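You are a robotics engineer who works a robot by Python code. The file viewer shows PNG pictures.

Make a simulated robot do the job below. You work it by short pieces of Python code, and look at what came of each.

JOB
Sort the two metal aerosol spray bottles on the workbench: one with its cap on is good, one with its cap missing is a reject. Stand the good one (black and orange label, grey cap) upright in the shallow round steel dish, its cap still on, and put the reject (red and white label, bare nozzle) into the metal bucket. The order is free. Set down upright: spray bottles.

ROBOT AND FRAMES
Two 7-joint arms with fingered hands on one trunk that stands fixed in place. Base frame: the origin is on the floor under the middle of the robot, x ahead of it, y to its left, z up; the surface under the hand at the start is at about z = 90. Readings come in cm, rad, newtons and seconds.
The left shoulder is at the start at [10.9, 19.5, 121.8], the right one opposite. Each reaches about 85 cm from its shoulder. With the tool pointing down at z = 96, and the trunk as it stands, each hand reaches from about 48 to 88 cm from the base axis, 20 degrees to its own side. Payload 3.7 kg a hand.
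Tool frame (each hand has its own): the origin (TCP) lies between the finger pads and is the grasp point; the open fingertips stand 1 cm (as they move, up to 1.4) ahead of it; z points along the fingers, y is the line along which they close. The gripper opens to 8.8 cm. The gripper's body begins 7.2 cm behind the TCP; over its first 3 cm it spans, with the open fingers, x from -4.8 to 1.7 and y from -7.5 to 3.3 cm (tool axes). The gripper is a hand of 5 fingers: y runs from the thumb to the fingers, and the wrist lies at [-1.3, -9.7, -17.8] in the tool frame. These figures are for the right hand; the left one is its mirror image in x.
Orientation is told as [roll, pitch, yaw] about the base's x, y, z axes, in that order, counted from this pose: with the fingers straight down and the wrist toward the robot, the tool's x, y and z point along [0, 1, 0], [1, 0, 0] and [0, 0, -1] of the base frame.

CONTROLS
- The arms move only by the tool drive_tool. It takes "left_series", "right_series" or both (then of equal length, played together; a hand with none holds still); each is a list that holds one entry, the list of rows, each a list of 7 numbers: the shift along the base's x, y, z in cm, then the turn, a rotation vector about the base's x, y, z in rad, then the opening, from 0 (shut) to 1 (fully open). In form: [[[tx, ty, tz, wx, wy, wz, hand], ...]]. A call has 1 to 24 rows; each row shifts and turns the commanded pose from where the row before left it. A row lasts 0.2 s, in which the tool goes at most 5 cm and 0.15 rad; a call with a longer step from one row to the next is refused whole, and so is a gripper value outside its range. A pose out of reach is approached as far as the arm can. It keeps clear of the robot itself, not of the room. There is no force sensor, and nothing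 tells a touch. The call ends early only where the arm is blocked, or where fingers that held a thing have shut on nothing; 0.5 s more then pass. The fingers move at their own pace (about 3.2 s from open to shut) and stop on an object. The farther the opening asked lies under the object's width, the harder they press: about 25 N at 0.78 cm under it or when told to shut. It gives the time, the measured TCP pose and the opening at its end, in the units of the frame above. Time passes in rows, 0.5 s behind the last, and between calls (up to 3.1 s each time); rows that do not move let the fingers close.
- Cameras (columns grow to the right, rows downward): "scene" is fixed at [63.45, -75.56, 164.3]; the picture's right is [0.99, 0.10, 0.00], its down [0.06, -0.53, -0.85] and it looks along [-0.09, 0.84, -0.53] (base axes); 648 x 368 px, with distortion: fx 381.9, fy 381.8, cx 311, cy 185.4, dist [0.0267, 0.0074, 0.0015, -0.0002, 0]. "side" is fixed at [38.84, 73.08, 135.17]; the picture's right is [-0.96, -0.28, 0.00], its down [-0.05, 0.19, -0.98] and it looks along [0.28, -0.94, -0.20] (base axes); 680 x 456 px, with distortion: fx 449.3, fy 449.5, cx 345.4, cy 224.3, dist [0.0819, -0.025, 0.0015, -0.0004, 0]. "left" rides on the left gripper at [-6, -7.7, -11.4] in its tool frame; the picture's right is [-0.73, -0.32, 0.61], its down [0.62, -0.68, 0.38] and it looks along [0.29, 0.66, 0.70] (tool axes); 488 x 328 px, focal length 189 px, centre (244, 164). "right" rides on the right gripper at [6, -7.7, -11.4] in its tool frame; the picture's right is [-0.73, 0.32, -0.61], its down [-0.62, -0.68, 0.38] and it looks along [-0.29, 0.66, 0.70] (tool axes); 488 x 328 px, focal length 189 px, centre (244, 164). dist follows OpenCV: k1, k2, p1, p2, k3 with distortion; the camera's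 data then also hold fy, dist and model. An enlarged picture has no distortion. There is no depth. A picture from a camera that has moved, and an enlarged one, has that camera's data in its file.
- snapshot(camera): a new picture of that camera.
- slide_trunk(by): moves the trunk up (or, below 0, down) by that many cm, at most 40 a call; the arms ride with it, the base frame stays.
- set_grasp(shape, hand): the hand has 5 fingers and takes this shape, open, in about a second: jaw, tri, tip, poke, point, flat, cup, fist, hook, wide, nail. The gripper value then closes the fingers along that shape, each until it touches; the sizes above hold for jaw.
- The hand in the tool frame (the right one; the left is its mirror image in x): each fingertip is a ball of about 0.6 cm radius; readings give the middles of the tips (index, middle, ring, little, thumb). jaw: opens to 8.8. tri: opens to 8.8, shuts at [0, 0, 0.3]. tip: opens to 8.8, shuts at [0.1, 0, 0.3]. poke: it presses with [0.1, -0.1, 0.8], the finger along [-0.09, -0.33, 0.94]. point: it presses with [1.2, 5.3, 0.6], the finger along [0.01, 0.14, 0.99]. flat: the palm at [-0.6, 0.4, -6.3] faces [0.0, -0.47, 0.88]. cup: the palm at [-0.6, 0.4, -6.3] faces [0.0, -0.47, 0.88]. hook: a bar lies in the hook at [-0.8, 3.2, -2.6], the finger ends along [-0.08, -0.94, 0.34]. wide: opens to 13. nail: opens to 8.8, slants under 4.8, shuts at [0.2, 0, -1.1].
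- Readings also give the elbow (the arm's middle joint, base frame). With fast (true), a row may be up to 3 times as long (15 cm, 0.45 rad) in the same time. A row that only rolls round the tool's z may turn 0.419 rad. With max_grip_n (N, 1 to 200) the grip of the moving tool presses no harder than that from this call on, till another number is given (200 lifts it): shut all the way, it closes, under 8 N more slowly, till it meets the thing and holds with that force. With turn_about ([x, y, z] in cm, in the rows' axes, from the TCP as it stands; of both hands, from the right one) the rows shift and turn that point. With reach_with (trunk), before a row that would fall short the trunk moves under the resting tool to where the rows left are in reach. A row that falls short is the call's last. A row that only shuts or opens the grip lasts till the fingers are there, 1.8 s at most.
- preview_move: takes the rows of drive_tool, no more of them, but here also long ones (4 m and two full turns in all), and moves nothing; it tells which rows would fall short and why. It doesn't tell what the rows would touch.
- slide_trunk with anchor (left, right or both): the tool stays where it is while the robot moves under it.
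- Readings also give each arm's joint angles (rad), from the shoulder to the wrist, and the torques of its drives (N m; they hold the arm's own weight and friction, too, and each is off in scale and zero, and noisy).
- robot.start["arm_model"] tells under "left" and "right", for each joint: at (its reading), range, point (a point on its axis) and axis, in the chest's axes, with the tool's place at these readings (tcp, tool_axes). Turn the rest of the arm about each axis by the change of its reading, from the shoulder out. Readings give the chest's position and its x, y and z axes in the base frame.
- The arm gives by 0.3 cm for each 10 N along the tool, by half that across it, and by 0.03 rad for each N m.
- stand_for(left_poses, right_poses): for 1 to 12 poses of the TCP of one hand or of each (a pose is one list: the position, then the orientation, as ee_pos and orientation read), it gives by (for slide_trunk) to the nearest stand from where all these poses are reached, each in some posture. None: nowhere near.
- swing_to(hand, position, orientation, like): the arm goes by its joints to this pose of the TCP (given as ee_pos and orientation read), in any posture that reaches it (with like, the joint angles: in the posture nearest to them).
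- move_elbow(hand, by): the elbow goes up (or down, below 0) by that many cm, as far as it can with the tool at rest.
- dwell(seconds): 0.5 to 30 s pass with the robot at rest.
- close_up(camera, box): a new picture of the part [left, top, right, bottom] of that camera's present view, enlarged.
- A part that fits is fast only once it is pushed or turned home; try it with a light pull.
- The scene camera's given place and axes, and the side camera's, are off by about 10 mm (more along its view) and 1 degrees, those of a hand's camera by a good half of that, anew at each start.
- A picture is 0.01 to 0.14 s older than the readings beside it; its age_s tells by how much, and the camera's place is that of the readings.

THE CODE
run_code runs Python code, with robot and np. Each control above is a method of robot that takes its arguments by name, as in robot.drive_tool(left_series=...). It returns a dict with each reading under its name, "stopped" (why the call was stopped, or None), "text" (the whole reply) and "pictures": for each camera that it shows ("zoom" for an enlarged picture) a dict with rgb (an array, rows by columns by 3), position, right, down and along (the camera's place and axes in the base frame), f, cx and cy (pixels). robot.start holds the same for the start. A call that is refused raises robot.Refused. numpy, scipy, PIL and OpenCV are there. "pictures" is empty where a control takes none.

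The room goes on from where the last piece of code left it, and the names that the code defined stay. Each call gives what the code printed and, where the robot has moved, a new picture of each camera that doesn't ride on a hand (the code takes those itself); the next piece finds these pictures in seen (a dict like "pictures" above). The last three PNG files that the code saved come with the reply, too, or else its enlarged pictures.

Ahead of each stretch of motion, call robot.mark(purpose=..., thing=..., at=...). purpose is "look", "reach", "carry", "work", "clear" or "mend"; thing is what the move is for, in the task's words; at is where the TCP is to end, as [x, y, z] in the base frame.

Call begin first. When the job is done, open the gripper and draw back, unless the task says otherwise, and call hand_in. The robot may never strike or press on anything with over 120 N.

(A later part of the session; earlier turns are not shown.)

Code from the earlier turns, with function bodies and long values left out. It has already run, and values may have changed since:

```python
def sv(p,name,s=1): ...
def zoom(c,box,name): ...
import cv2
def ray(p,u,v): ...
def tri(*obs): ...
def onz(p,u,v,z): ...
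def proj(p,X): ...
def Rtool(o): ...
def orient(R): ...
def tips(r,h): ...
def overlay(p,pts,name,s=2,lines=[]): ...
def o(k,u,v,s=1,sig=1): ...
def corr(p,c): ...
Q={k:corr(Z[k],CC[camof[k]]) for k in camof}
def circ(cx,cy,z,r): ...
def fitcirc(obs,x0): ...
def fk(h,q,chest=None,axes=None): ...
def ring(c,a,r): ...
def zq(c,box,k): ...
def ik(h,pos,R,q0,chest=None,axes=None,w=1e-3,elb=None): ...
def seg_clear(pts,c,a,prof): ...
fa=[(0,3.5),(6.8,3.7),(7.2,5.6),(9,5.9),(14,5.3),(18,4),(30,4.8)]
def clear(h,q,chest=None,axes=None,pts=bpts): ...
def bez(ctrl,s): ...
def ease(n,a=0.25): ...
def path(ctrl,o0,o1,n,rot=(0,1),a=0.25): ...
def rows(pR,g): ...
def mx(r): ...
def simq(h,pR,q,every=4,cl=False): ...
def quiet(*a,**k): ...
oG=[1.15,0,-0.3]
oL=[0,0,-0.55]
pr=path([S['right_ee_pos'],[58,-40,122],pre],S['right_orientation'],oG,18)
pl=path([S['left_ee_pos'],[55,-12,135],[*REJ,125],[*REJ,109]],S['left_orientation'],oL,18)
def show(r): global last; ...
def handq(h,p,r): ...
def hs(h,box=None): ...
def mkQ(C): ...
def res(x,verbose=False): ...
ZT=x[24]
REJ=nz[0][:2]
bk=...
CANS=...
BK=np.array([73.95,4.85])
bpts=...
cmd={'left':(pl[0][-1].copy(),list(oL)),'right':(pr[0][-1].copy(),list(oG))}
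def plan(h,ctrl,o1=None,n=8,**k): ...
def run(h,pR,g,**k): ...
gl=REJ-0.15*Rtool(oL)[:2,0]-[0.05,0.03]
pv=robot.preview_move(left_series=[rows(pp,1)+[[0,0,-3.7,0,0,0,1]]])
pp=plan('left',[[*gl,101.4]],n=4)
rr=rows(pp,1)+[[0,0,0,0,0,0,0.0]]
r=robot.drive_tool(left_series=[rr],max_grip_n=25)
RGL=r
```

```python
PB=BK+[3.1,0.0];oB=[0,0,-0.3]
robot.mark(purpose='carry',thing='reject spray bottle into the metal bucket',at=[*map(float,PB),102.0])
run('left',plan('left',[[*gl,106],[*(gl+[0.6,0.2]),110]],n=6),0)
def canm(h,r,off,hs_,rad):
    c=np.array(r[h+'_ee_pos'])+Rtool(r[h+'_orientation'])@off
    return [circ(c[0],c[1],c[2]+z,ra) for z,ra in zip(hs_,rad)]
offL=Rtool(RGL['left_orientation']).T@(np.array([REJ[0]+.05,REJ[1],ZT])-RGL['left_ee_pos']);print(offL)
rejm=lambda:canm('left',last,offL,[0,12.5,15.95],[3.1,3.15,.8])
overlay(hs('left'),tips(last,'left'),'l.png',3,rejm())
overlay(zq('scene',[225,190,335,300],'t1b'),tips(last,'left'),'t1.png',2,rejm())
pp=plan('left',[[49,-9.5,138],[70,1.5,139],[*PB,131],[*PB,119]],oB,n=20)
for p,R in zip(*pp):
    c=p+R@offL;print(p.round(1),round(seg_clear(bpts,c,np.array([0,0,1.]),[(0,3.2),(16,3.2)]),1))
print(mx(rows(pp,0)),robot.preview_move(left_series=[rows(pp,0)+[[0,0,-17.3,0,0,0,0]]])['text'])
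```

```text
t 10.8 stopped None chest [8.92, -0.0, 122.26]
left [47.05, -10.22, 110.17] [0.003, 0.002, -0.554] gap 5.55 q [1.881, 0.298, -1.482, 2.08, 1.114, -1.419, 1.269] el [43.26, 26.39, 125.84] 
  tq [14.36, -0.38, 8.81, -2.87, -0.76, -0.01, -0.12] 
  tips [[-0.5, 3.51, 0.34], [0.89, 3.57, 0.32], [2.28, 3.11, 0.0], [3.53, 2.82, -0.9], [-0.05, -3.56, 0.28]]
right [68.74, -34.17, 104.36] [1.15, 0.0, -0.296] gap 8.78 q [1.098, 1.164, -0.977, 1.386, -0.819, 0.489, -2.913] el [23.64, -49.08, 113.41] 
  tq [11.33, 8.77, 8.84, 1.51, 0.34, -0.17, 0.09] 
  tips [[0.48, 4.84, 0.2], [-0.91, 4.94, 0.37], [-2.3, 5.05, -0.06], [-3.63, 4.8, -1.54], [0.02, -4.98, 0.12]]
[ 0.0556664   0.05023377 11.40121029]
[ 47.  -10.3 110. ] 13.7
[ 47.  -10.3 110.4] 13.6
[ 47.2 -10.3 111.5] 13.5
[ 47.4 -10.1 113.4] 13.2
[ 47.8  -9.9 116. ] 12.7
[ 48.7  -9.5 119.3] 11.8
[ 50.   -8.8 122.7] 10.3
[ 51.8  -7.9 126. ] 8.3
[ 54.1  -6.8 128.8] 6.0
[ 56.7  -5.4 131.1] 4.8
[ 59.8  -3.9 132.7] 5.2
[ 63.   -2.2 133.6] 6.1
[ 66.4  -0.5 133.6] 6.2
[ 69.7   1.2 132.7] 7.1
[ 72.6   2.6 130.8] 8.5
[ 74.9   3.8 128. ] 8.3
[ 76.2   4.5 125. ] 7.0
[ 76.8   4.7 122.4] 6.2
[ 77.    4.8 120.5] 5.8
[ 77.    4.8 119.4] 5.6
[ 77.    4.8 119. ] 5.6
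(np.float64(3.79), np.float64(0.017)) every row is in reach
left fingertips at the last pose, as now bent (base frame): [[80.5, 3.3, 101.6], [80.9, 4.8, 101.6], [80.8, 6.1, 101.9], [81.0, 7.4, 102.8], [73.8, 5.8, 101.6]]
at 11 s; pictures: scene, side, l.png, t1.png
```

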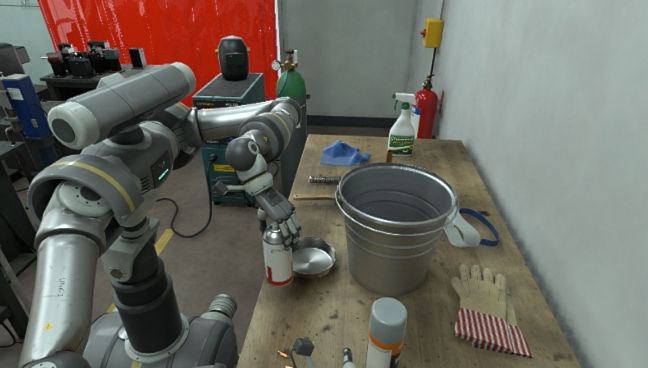

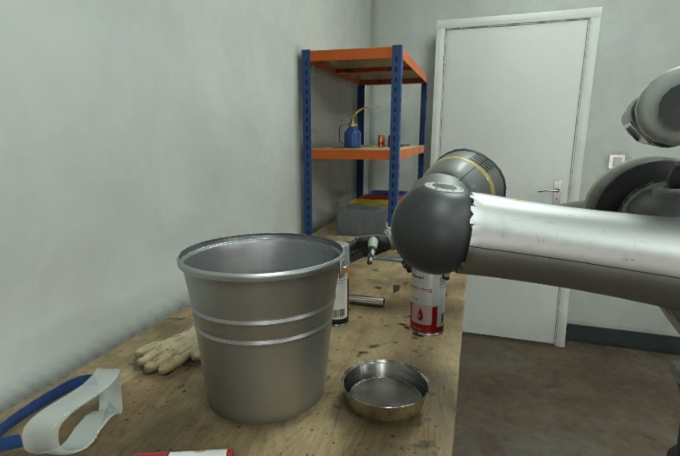

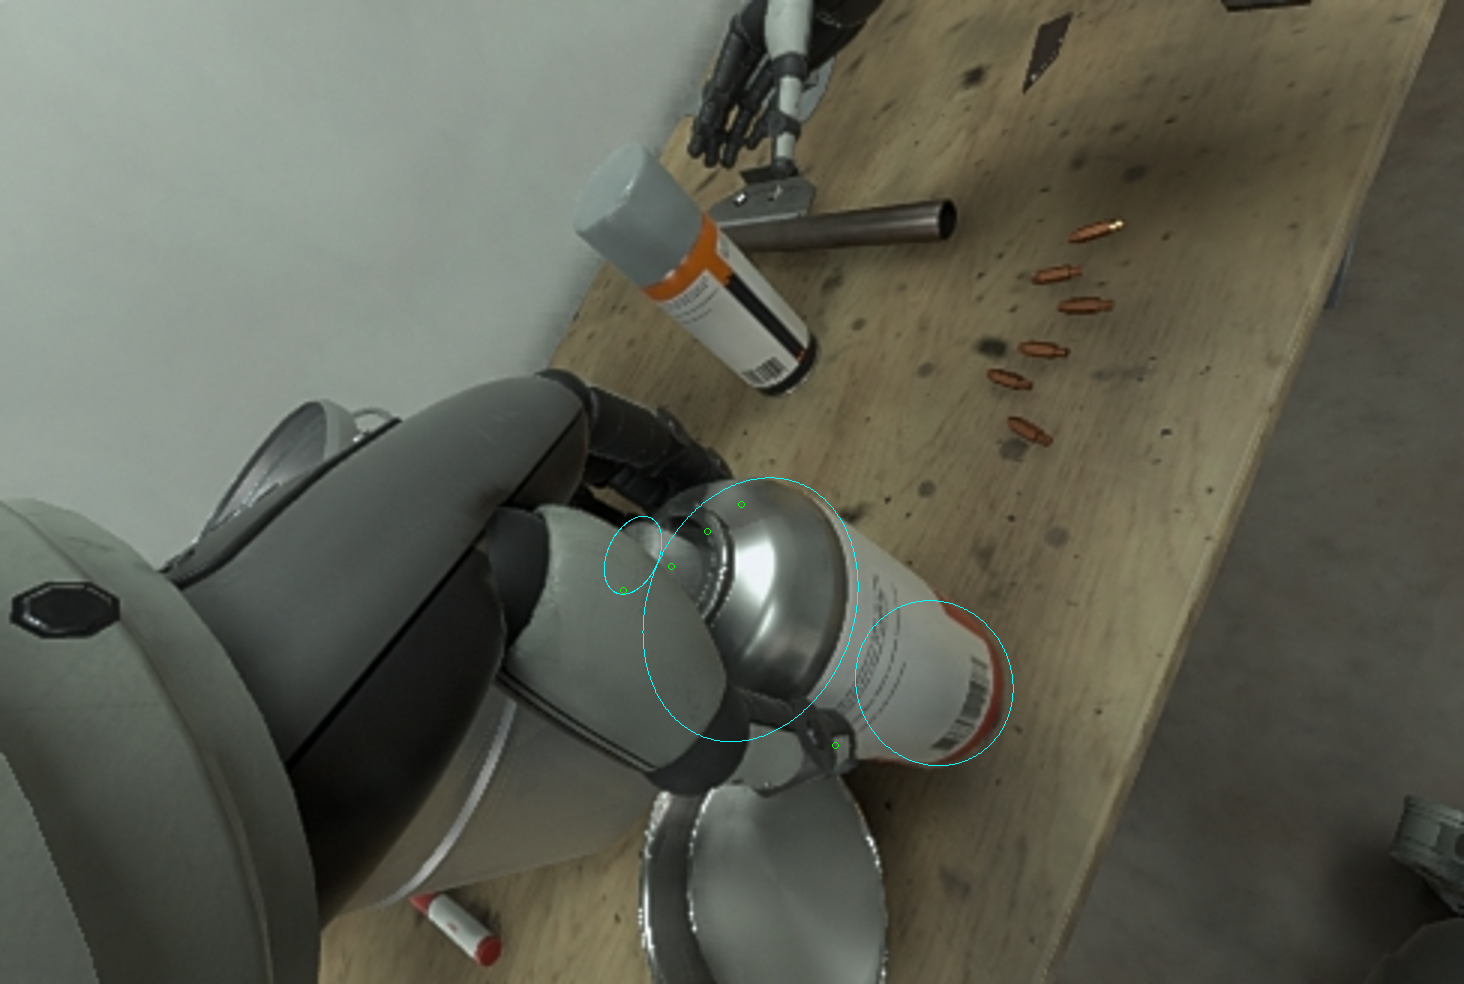

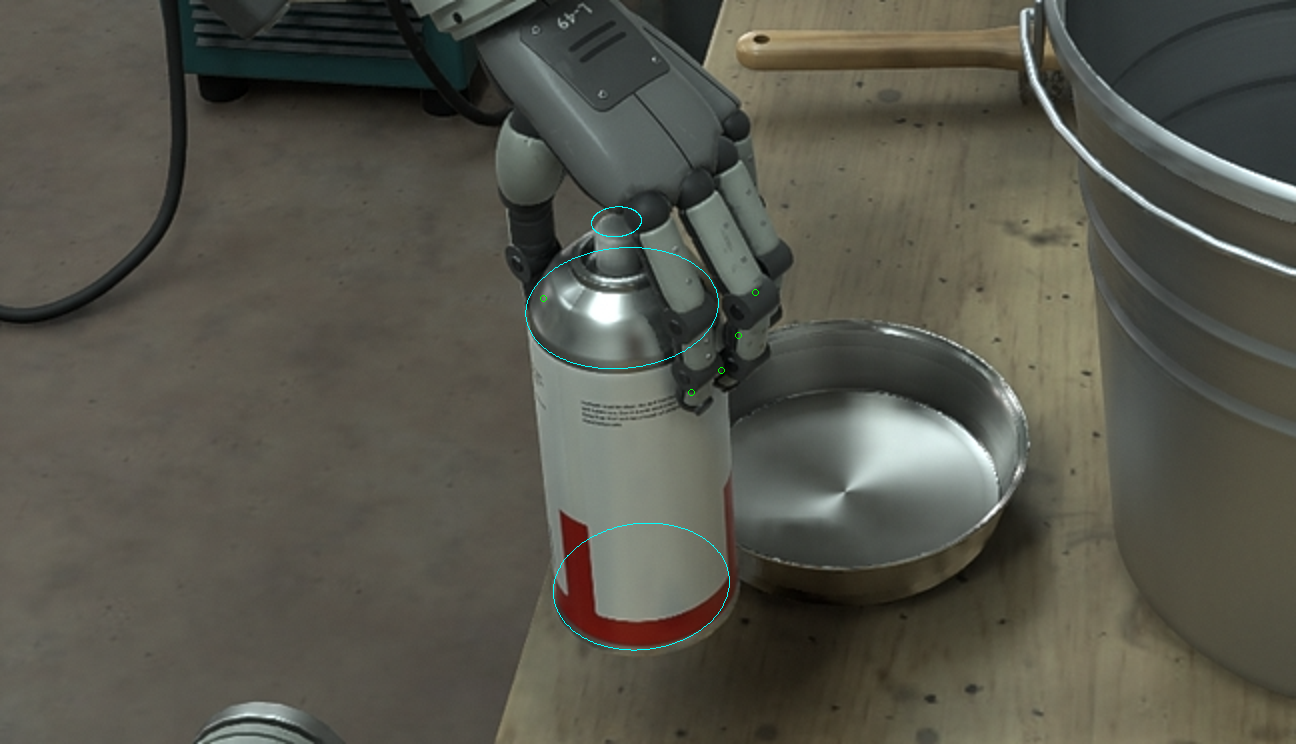

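```python
pp=plan('left',[[49,-9.5,137],[69,1,137.5],[*PB,130],[*PB,119]],oB,n=20)
run('left',pp,0)
BL=[circ(*bk[0]),circ(*BK,90.5,10.3)]
qL2=hs('left');overlay(qL2,tips(last,'left'),'l.png',3,rejm()+BL)
overlay(zq('scene',[290,60,500,260],'t1b'),tips(last,'left'),'t1.png',2,rejm()+BL)
overlay(zq('side',[150,80,450,330],'t2b'),tips(last,'left'),'t2.png',2,rejm()+BL)
```

```text
t 15.2 stopped None chest [9.01, 0.01, 122.08]
left [77.28, 4.97, 119.13] [0.0, 0.005, -0.299] gap 5.17 q [1.944, 0.241, -1.358, 0.888, 1.319, -1.269, 0.361] el [43.45, 24.63, 128.07] 
  tq [20.99, -0.13, 6.8, -0.99, -0.23, 0.47, -0.1] 
  tips [[-0.5, 3.51, 0.34], [0.85, 3.57, 0.31], [2.4, 2.98, 0.01], [3.53, 2.82, -0.9], [-0.06, -3.49, 0.17]]
right [68.76, -34.17, 104.35] [1.15, 0.0, -0.296] gap 8.78 q [1.103, 1.169, -0.977, 1.395, -0.82, 0.487, -2.908] el [24.05, -49.04, 113.78] 
  tq [11.32, 8.72, 9.06, 1.47, 0.33, -0.13, 0.05] 
  tips [[0.48, 4.84, 0.2], [-0.91, 4.94, 0.37], [-2.3, 5.05, -0.06], [-3.63, 4.8, -1.54], [0.02, -4.98, 0.12]]
at 15 s; pictures: scene, side, l.png, t1.png, t2.png
```

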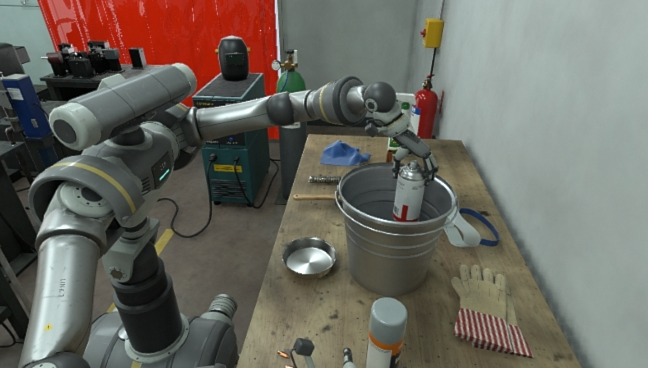

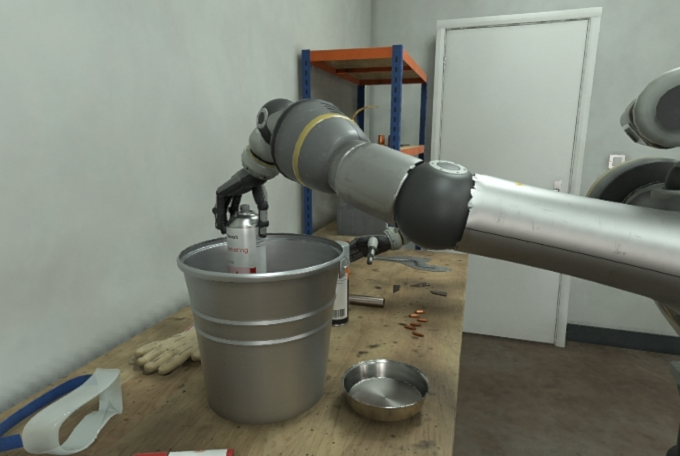

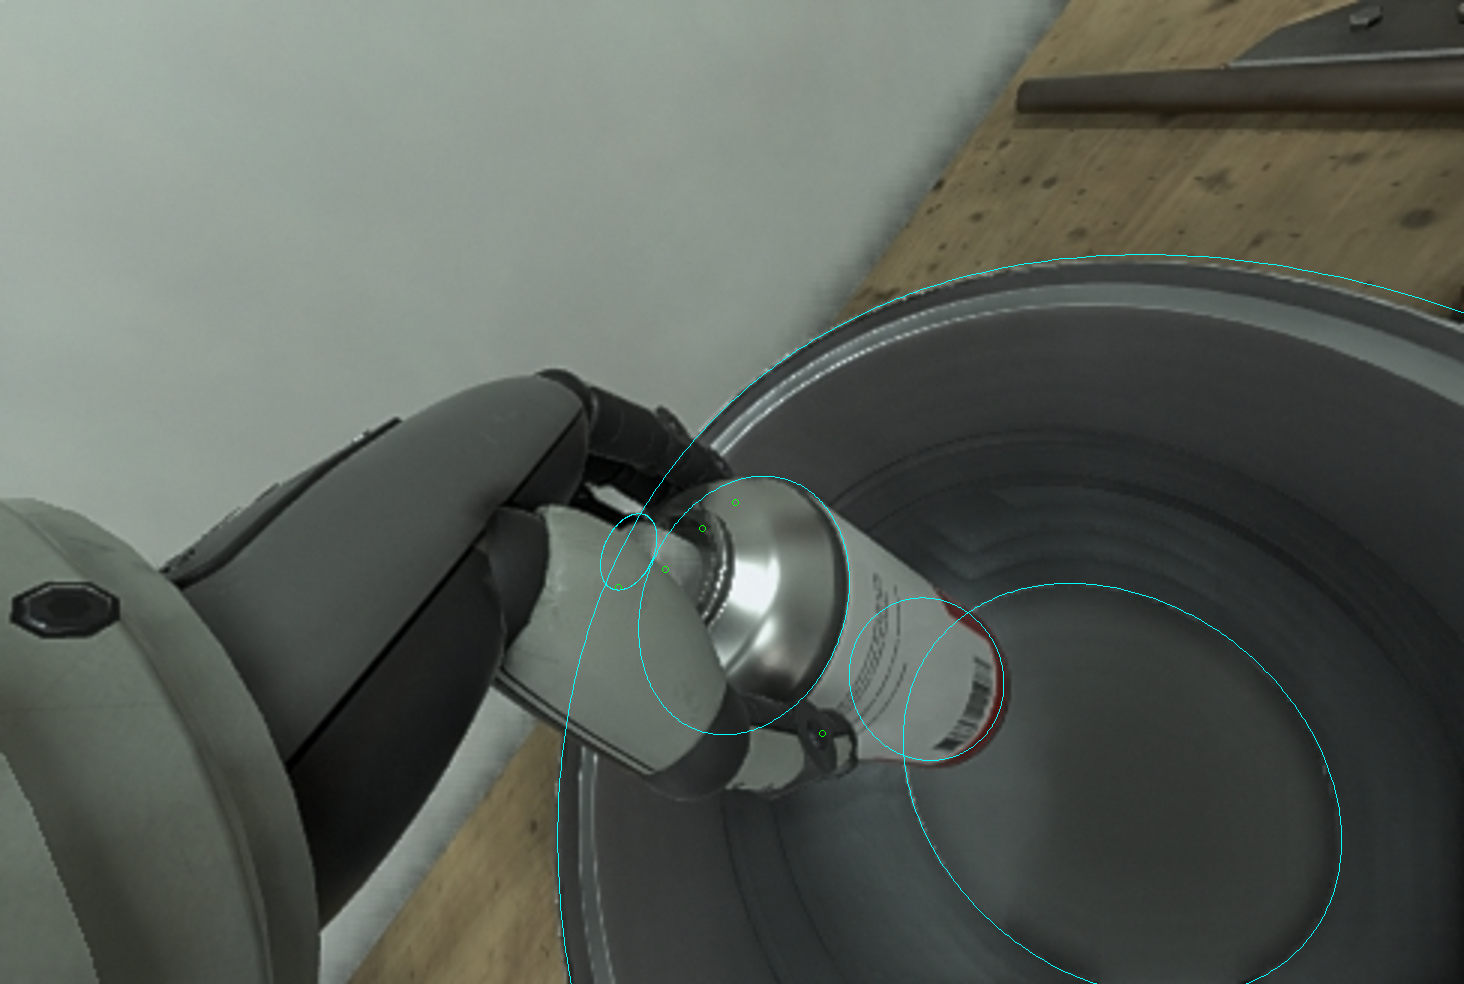

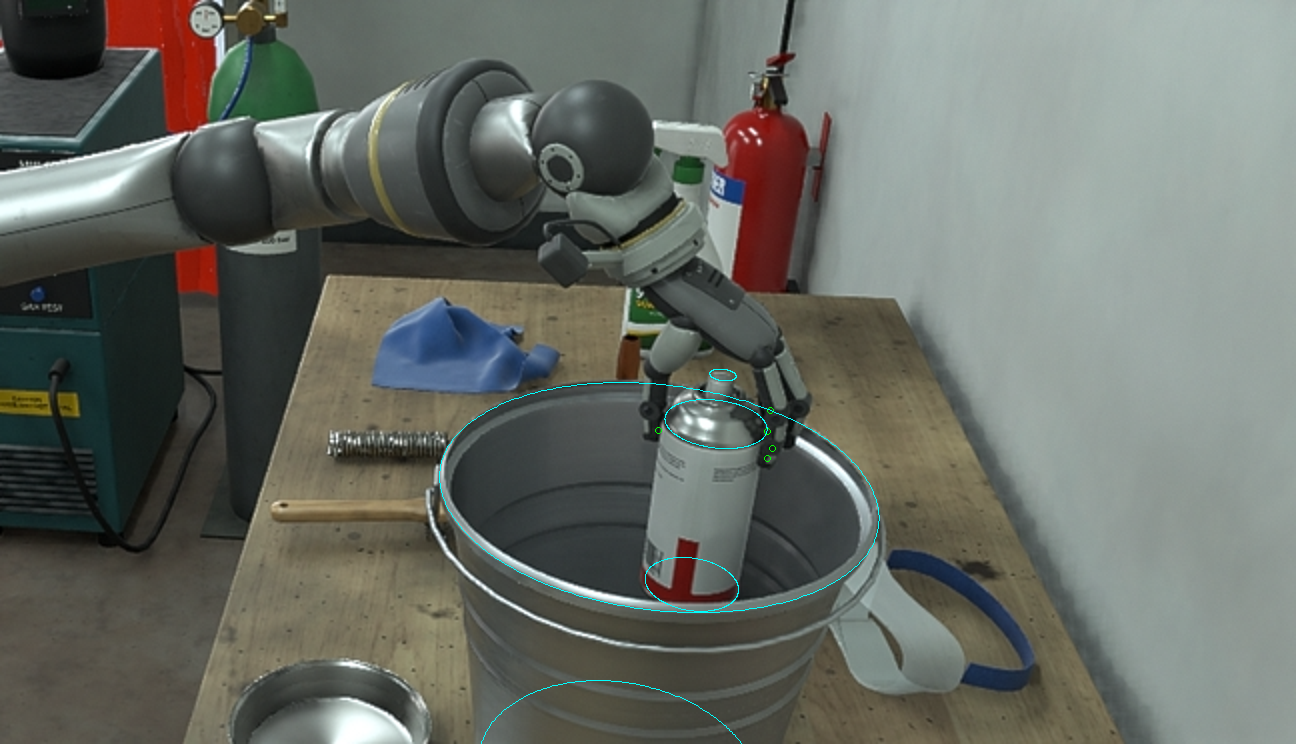

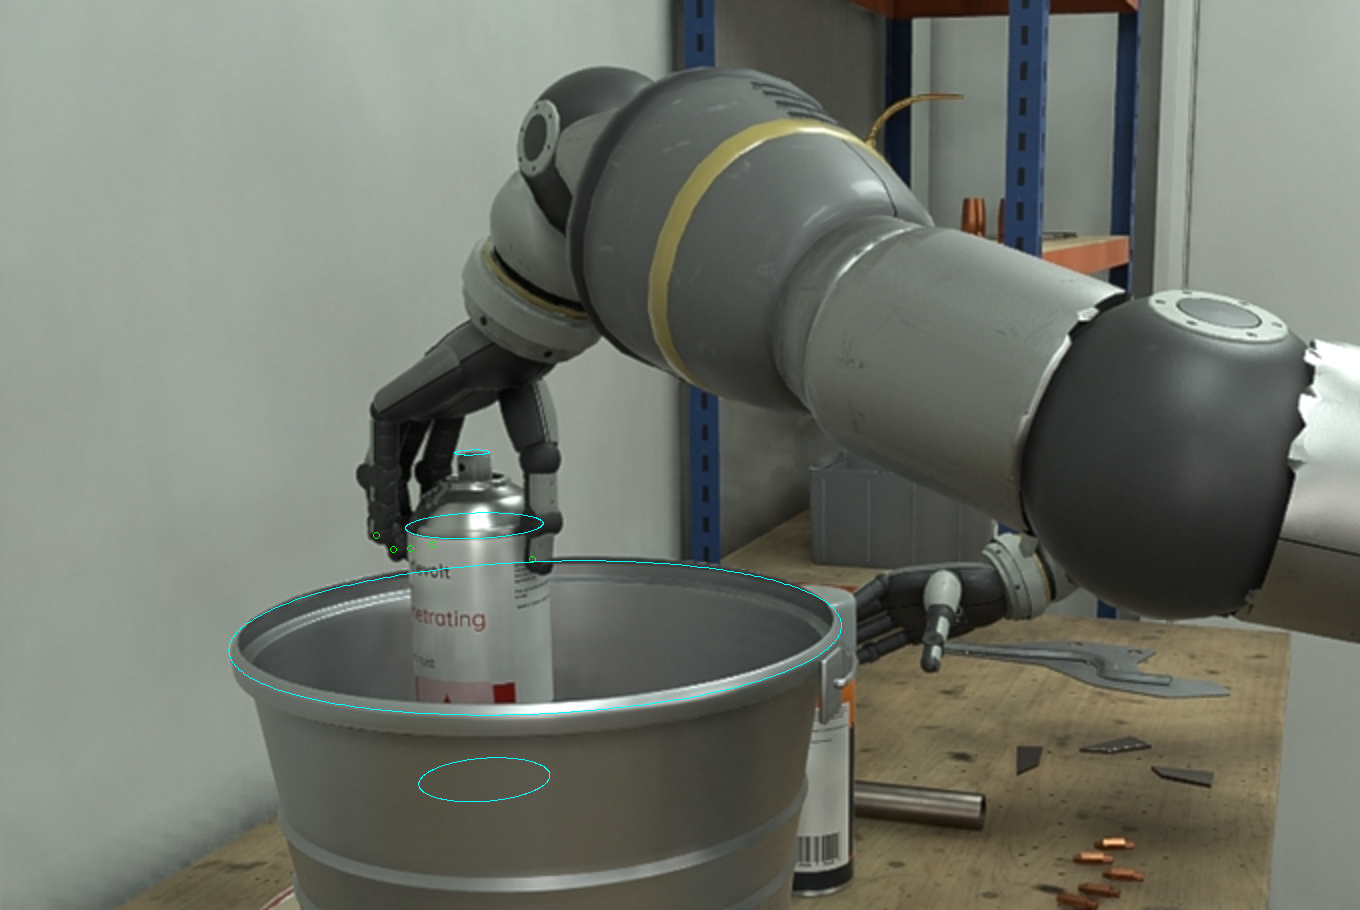

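```python
show(robot.move_elbow(hand='left',by=10))
cl=lambda h='left':{k:float(v) for k,v in clear(h,last[h+'_joint angles'],last['chest position'],last['chest axes'],pts=bpts).items()}
if last['stopped'] is None and last['left_finger_gap']>4.5:
    run('left',plan('left',[[*(PB-[0.1,0]),106.5]],n=8),0)
print(cl())
overlay(hs('left'),tips(last,'left'),'l.png',3,rejm()+BL)
overlay(zq('scene',[290,110,480,260],'t1b'),tips(last,'left'),'t1.png',2,rejm()+BL[:1])
overlay(zq('side',[165,150,400,310],'t2b'),[],'t2.png',2,BL[:1])
```

```text
t 16.9 stopped None chest [9.05, -0.0, 122.09]
left [77.33, 4.97, 119.13] [-0.001, 0.004, -0.301] gap 5.16 q [2.334, 0.127, -2.356, 0.888, 2.29, -0.848, 0.244] el [40.32, 21.45, 137.79] 
  tq [19.91, 0.84, 4.74, -7.74, -0.25, 0.48, -0.04] 
  tips [[-0.4, 3.61, 0.27], [0.85, 3.57, 0.31], [2.4, 2.98, 0.01], [3.53, 2.82, -0.9], [-0.06, -3.49, 0.17]]
right [68.86, -34.01, 104.28] [1.15, 0.001, -0.296] gap 8.78 q [1.101, 1.168, -0.977, 1.393, -0.82, 0.487, -2.908] el [24.07, -49.19, 113.29] 
  tq [11.9, 9.75, 8.94, 2.0, 0.28, -0.18, 0.13] 
  tips [[0.48, 4.84, 0.2], [-0.91, 4.94, 0.37], [-2.3, 5.05, -0.06], [-3.63, 4.8, -1.54], [0.02, -4.98, 0.12]]
t 19.0 stopped None chest [8.97, 0.02, 122.11]
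left [76.96, 4.93, 106.78] [0.001, 0.006, -0.299] gap 5.18 q [2.105, 0.237, -2.178, 1.056, 1.822, -0.721, 0.511] el [42.31, 24.93, 130.7] 
  tq [20.38, 0.45, 6.37, -6.1, -0.25, 0.45, -0.11] 
  tips [[-0.35, 3.55, 0.3], [0.85, 3.57, 0.31], [2.28, 3.05, -0.02], [3.64, 3.11, -1.13], [0.0, -3.56, 0.16]]
right [68.78, -33.96, 104.42] [1.15, 0.0, -0.296] gap 8.78 q [1.101, 1.168, -0.977, 1.393, -0.82, 0.487, -2.908] el [23.83, -49.11, 113.68] 
  tq [11.15, 8.81, 9.06, 1.56, 0.38, -0.17, 0.05] 
  tips [[0.48, 4.84, 0.2], [-0.91, 4.94, 0.37], [-2.3, 5.05, -0.06], [-3.63, 4.8, -1.54], [0.02, -4.98, 0.12]]
{'fore': 5.2, 'wrist': 6.7, 'fl': 6.9, 'cam': 4.2}
at 19 s; pictures: scene, side, l.png, t1.png, t2.png
```

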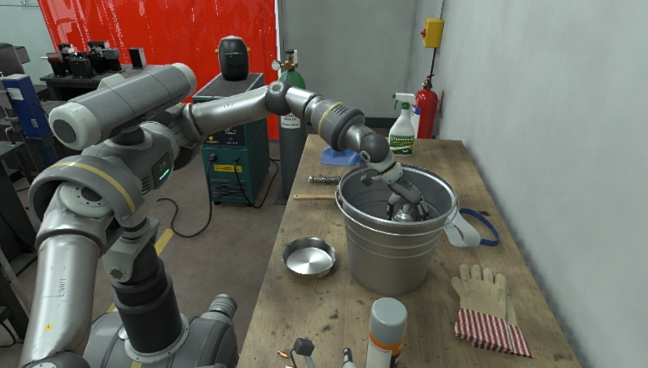

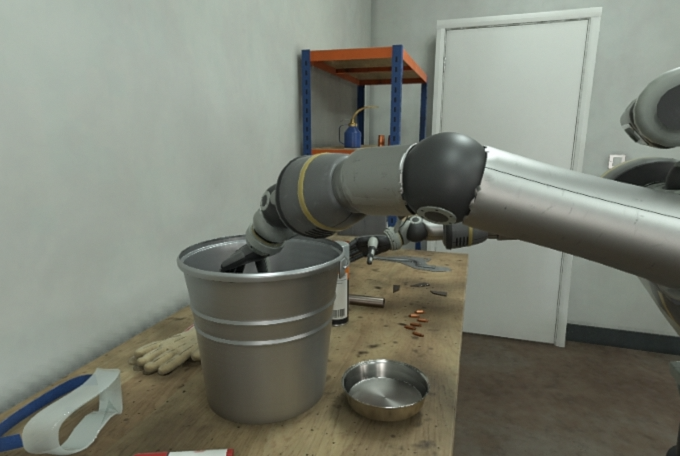

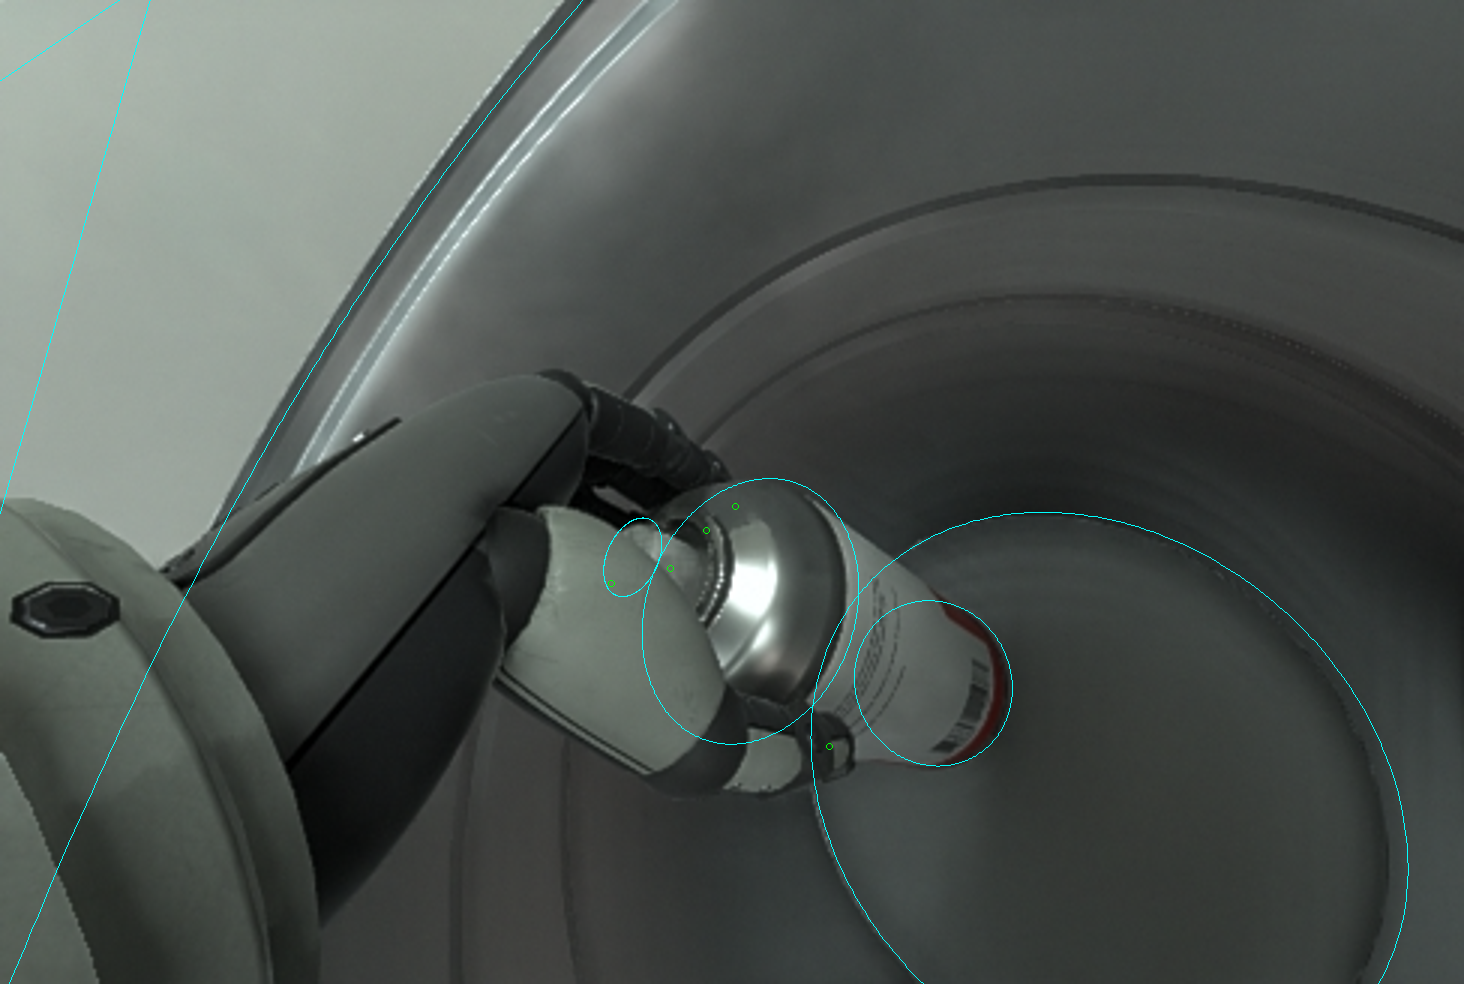

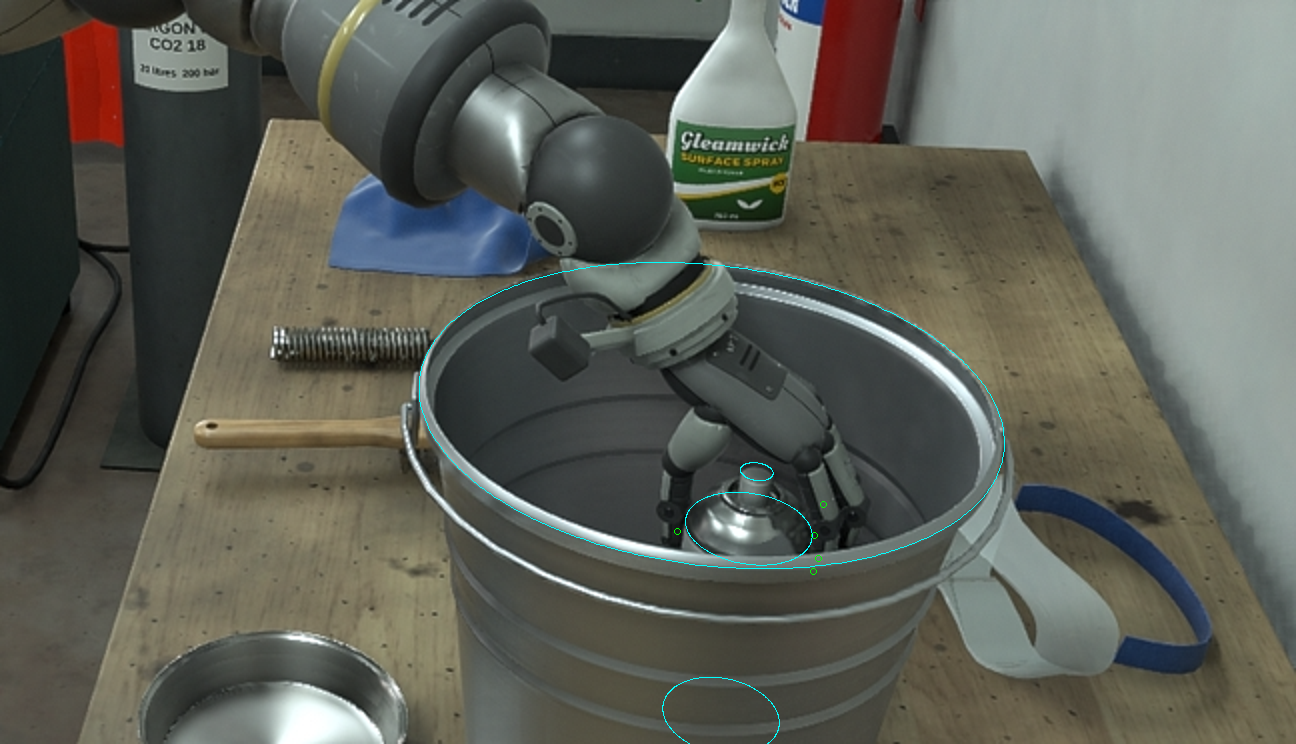

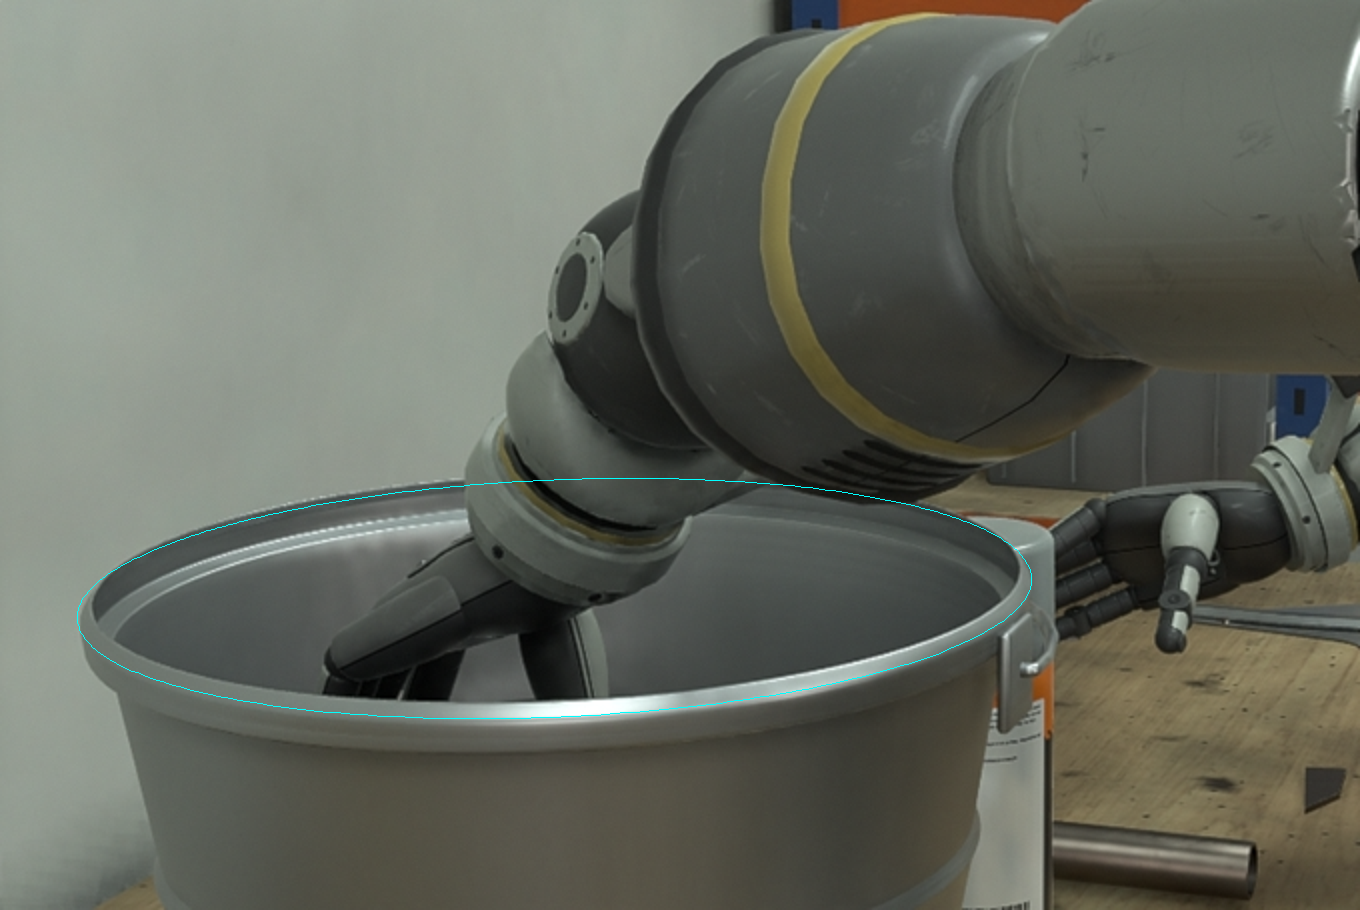

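```python
Q['L3']=hs('left');Q['L2']=qL2
def enh(p,g=2.5):
    q=dict(p);a=cv2.GaussianBlur(p['rgb'].astype(float),(0,0),0.6);q['rgb']=np.clip((a-20)*g,0,255);return q
overlay(enh(Q['L3'],3.5),[],'l.png',3);overlay(enh(Q['L2'],3.5),[],'l2.png',3)
P,A,t,Rt=fk('left',last['left_joint angles'],last['chest position'],last['chest axes']);a=(P[4]-P[5]);a/=np.linalg.norm(a);print(t)
overlay(Q['t2b'],[],'t2.png',2,[ring(P[5]+a*s,a,r) for s,r in fa[2:6]])
for e in [127,128]:
    q,er=ik('left',np.array([76.95,4.9,101.8]),Rtool(oB),np.array(last['left_joint angles']),last['chest position'],last['chest axes'],elb=e);print(clear('left',q,last['chest position'],last['chest axes'],bpts))
```

```text
[ 77.01097897   4.86403993 106.68288503]
{'fore': np.float64(1.5), 'wrist': np.float64(3.3), 'fl': np.float64(4.0), 'cam': np.float64(2.3)}
{'fore': np.float64(1.7), 'wrist': np.float64(3.3), 'fl': np.float64(4.0), 'cam': np.float64(2.3)}
at 19 s; pictures: l.png, l2.png, t2.png
```

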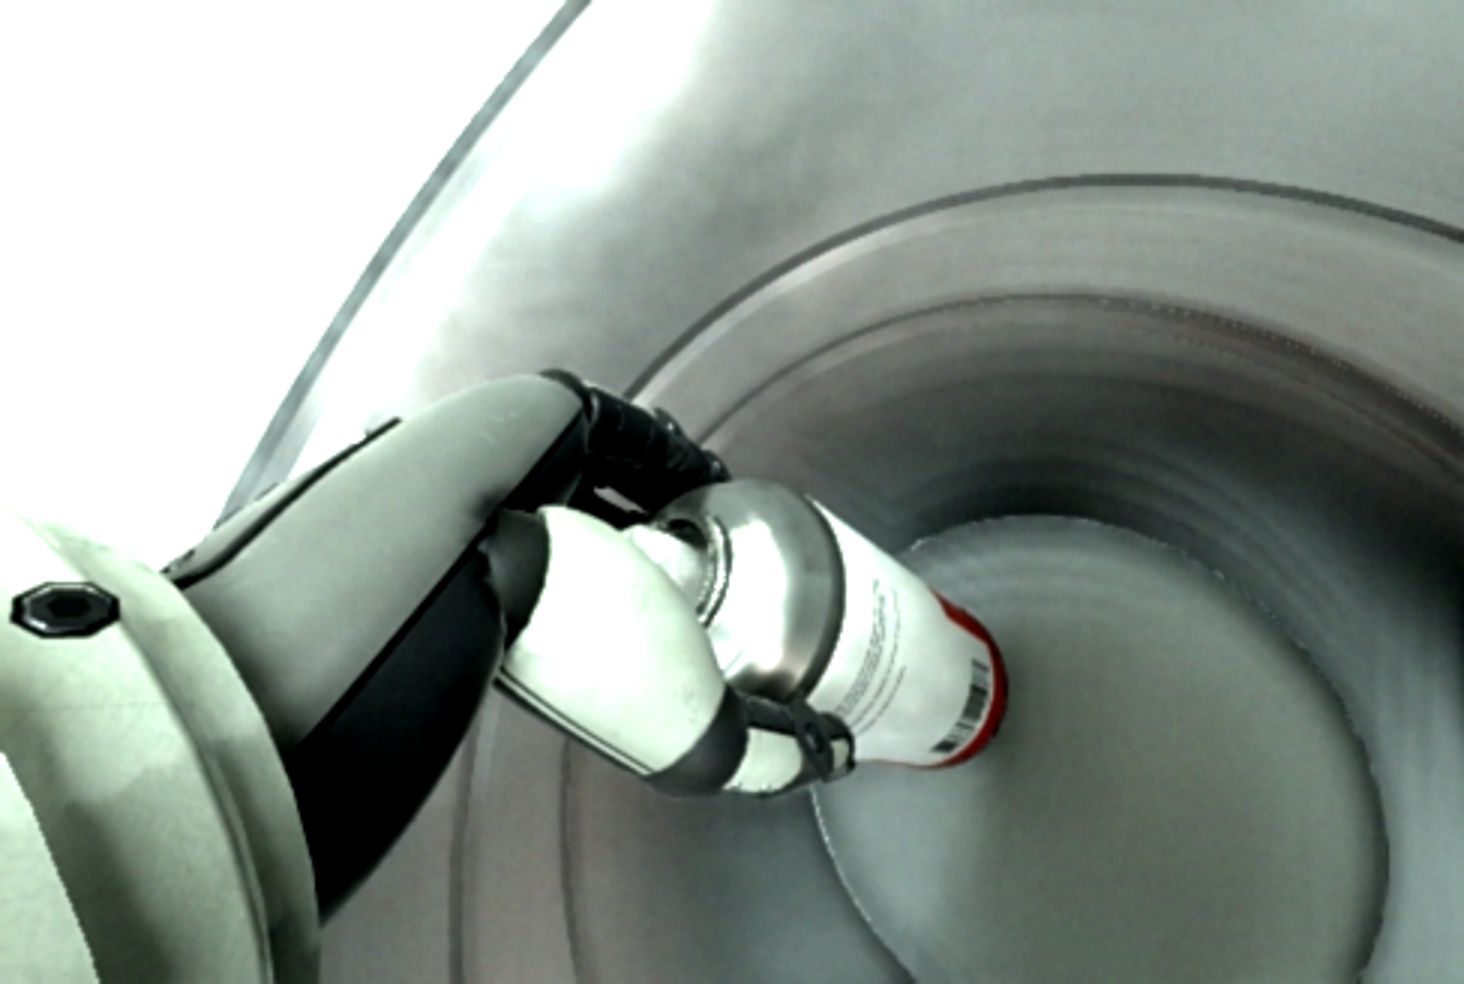

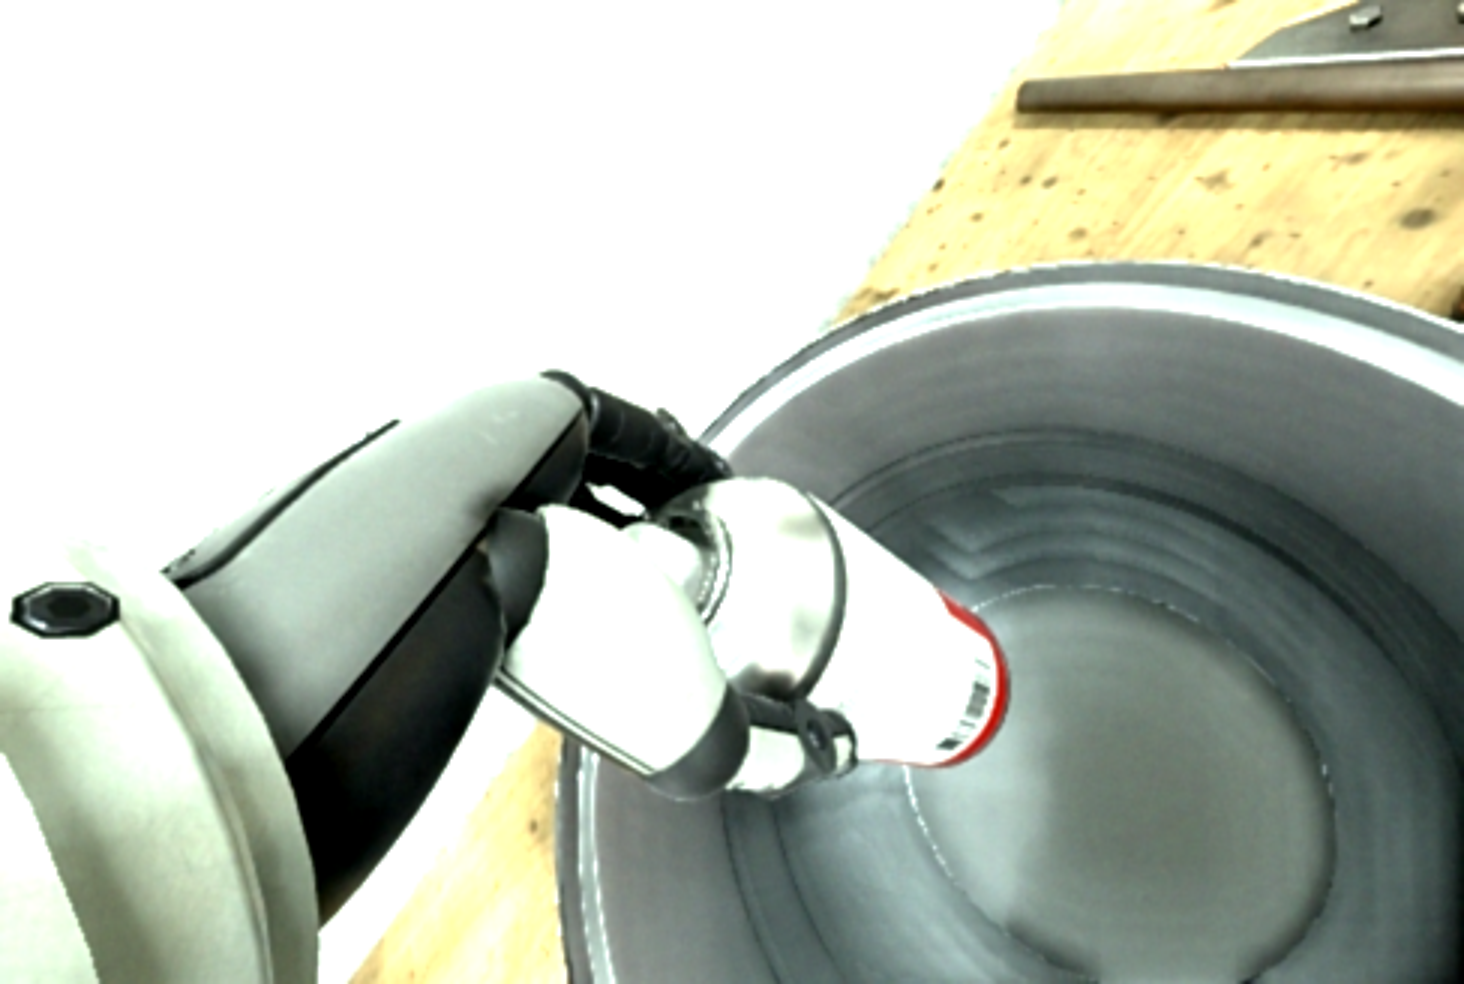

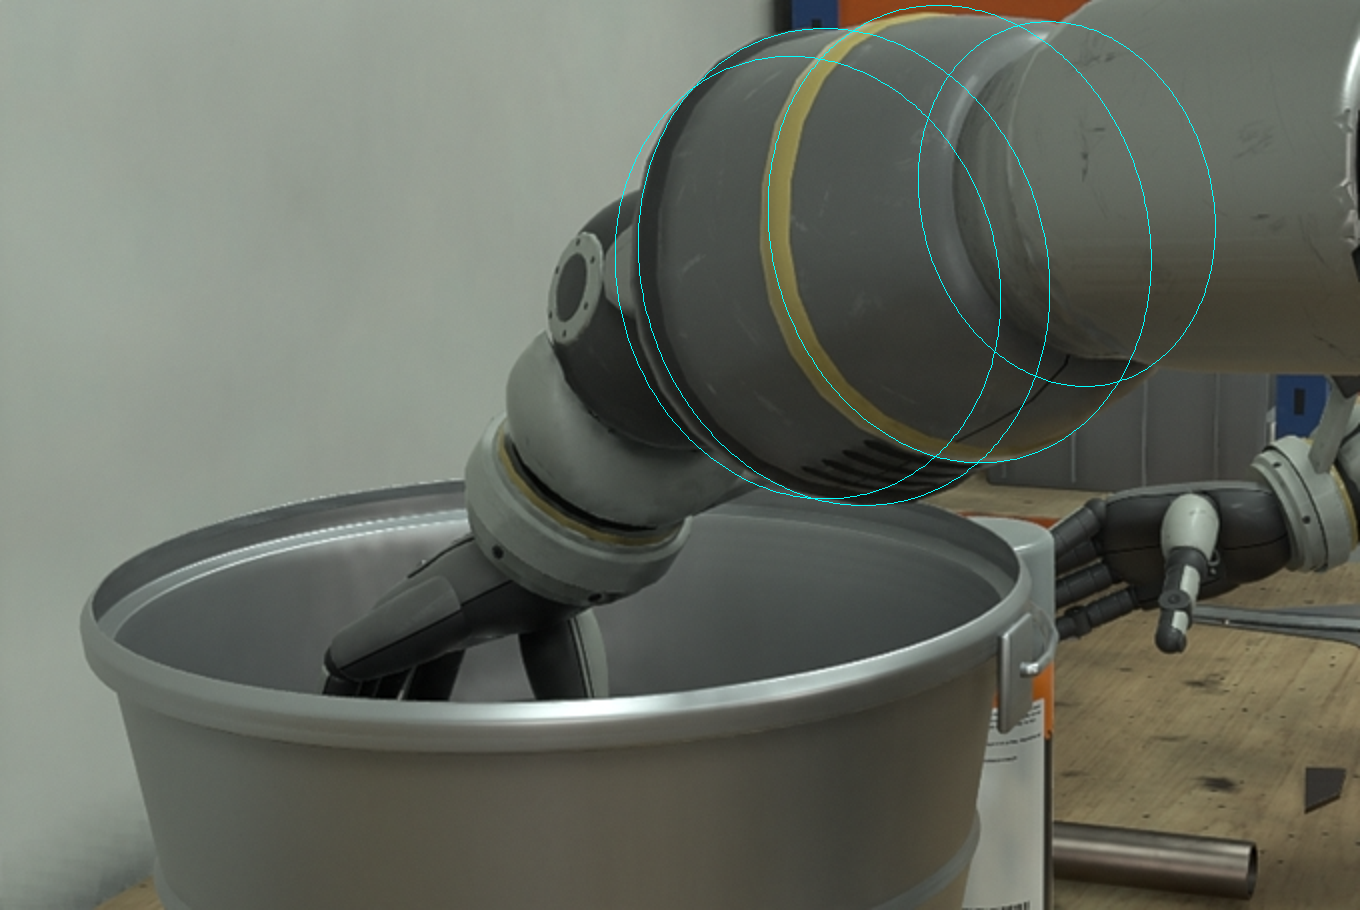

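```python
ob=[o('L3',u,v,3)[:3] for u,v in [(920,541),(1000,517),(1100,522),(1218,574),(1305,652),(1355,735),(1389,860),(1370,970),(819,820),(850,895),(905,970)]]+[o('L2',u,v,3)[:3] for u,v in [(980,605),(1050,586),(1130,592),(1195,621),(1290,705),(1324,770),(1335,850),(1300,940),(908,780),(922,825),(945,868)]]
print(fitcirc(ob,[73.9,4.8,90.5,10.2]))
print(fitcirc(ob+[('f',246,160),('f',255,130),('f',275,115),('f',300,111),('f',330,117),('f',352,135),('f',255,187)],[73.9,4.8,90.5,10.2]))
```

```text
(array([74.14,  5.07, 90.31, 10.3 ]), array([ 0.7,  0.3,  0.1, -0.7, -1.2, -2.4, -1.3,  0.2,  0.2,  0.3,  0.4,
        0. , -0.1,  0.8,  0.5,  1.2,  1.3,  1. ,  0.7, -1.3, -1.2, -1. ]))
(array([74.12,  5.02, 90.46, 10.26]), array([ 0.5,  0. , -0.2, -1.1, -1.7, -2.7, -1.6,  0.1,  0.3,  0.5,  0.5,
       -0.1, -0.2,  0.6,  0.2,  0.9,  1.1,  0.9,  0.8, -1.1, -1. , -0.8,
       -1.9, -0.1,  0.9,  0.4,  2.1,  3.5,  0.4]))
at 19 s; pictures: none, as the robot has not moved
```

```python
dz=[-0.5,-1.0,-1.0,-0.8,-0.6,-0.4,-0.3,-0.2]
r=robot.drive_tool(left_series=[[[0,0,d,0,0,0,0] for d in dz]]);cmd['left']=(cmd['left'][0]+[0,0,sum(dz)],cmd['left'][1]);show(r);print(cmd['left'],cl())
overlay(enh(hs('left'),2),tips(last,'left'),'l.png',3,rejm()+[circ(74.12,5.02,90.46,10.26)])
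overlay(zq('scene',[290,110,480,260],'t1b'),[],'t1.png',2,BL[:1])
overlay(zq('side',[165,150,400,310],'t2b'),[],'t2.png',2,BL[:1])
```

```text
t 21.1 stopped None chest [8.87, -0.01, 122.2]
left [77.07, 4.85, 101.97] [0.0, 0.001, -0.3] gap 5.18 q [2.005, 0.244, -2.149, 1.052, 1.7, -0.675, 0.571] el [43.25, 25.22, 127.79] 
  tq [18.19, -1.41, 5.07, -3.9, -0.15, 0.25, -0.06] 
  tips [[-0.35, 3.55, 0.3], [0.85, 3.57, 0.31], [2.28, 3.05, -0.02], [3.64, 3.11, -1.13], [0.0, -3.56, 0.16]]
right [68.77, -33.95, 104.39] [1.15, 0.0, -0.296] gap 8.78 q [1.098, 1.164, -0.977, 1.388, -0.819, 0.489, -2.913] el [23.83, -49.11, 113.68] 
  tq [11.29, 8.8, 9.02, 1.61, 0.35, -0.16, 0.09] 
  tips [[0.48, 4.84, 0.2], [-0.91, 4.94, 0.37], [-2.3, 5.05, -0.06], [-3.63, 4.8, -1.54], [0.02, -4.98, 0.12]]
(array([ 76.95,   4.85, 101.7 ]), [np.float64(0.0), np.float64(0.0), np.float64(-0.30000000000000027)]) {'fore': 1.9, 'wrist': 3.5, 'fl': 4.2, 'cam': 2.4}
at 21 s; pictures: scene, side, l.png, t1.png, t2.png
```

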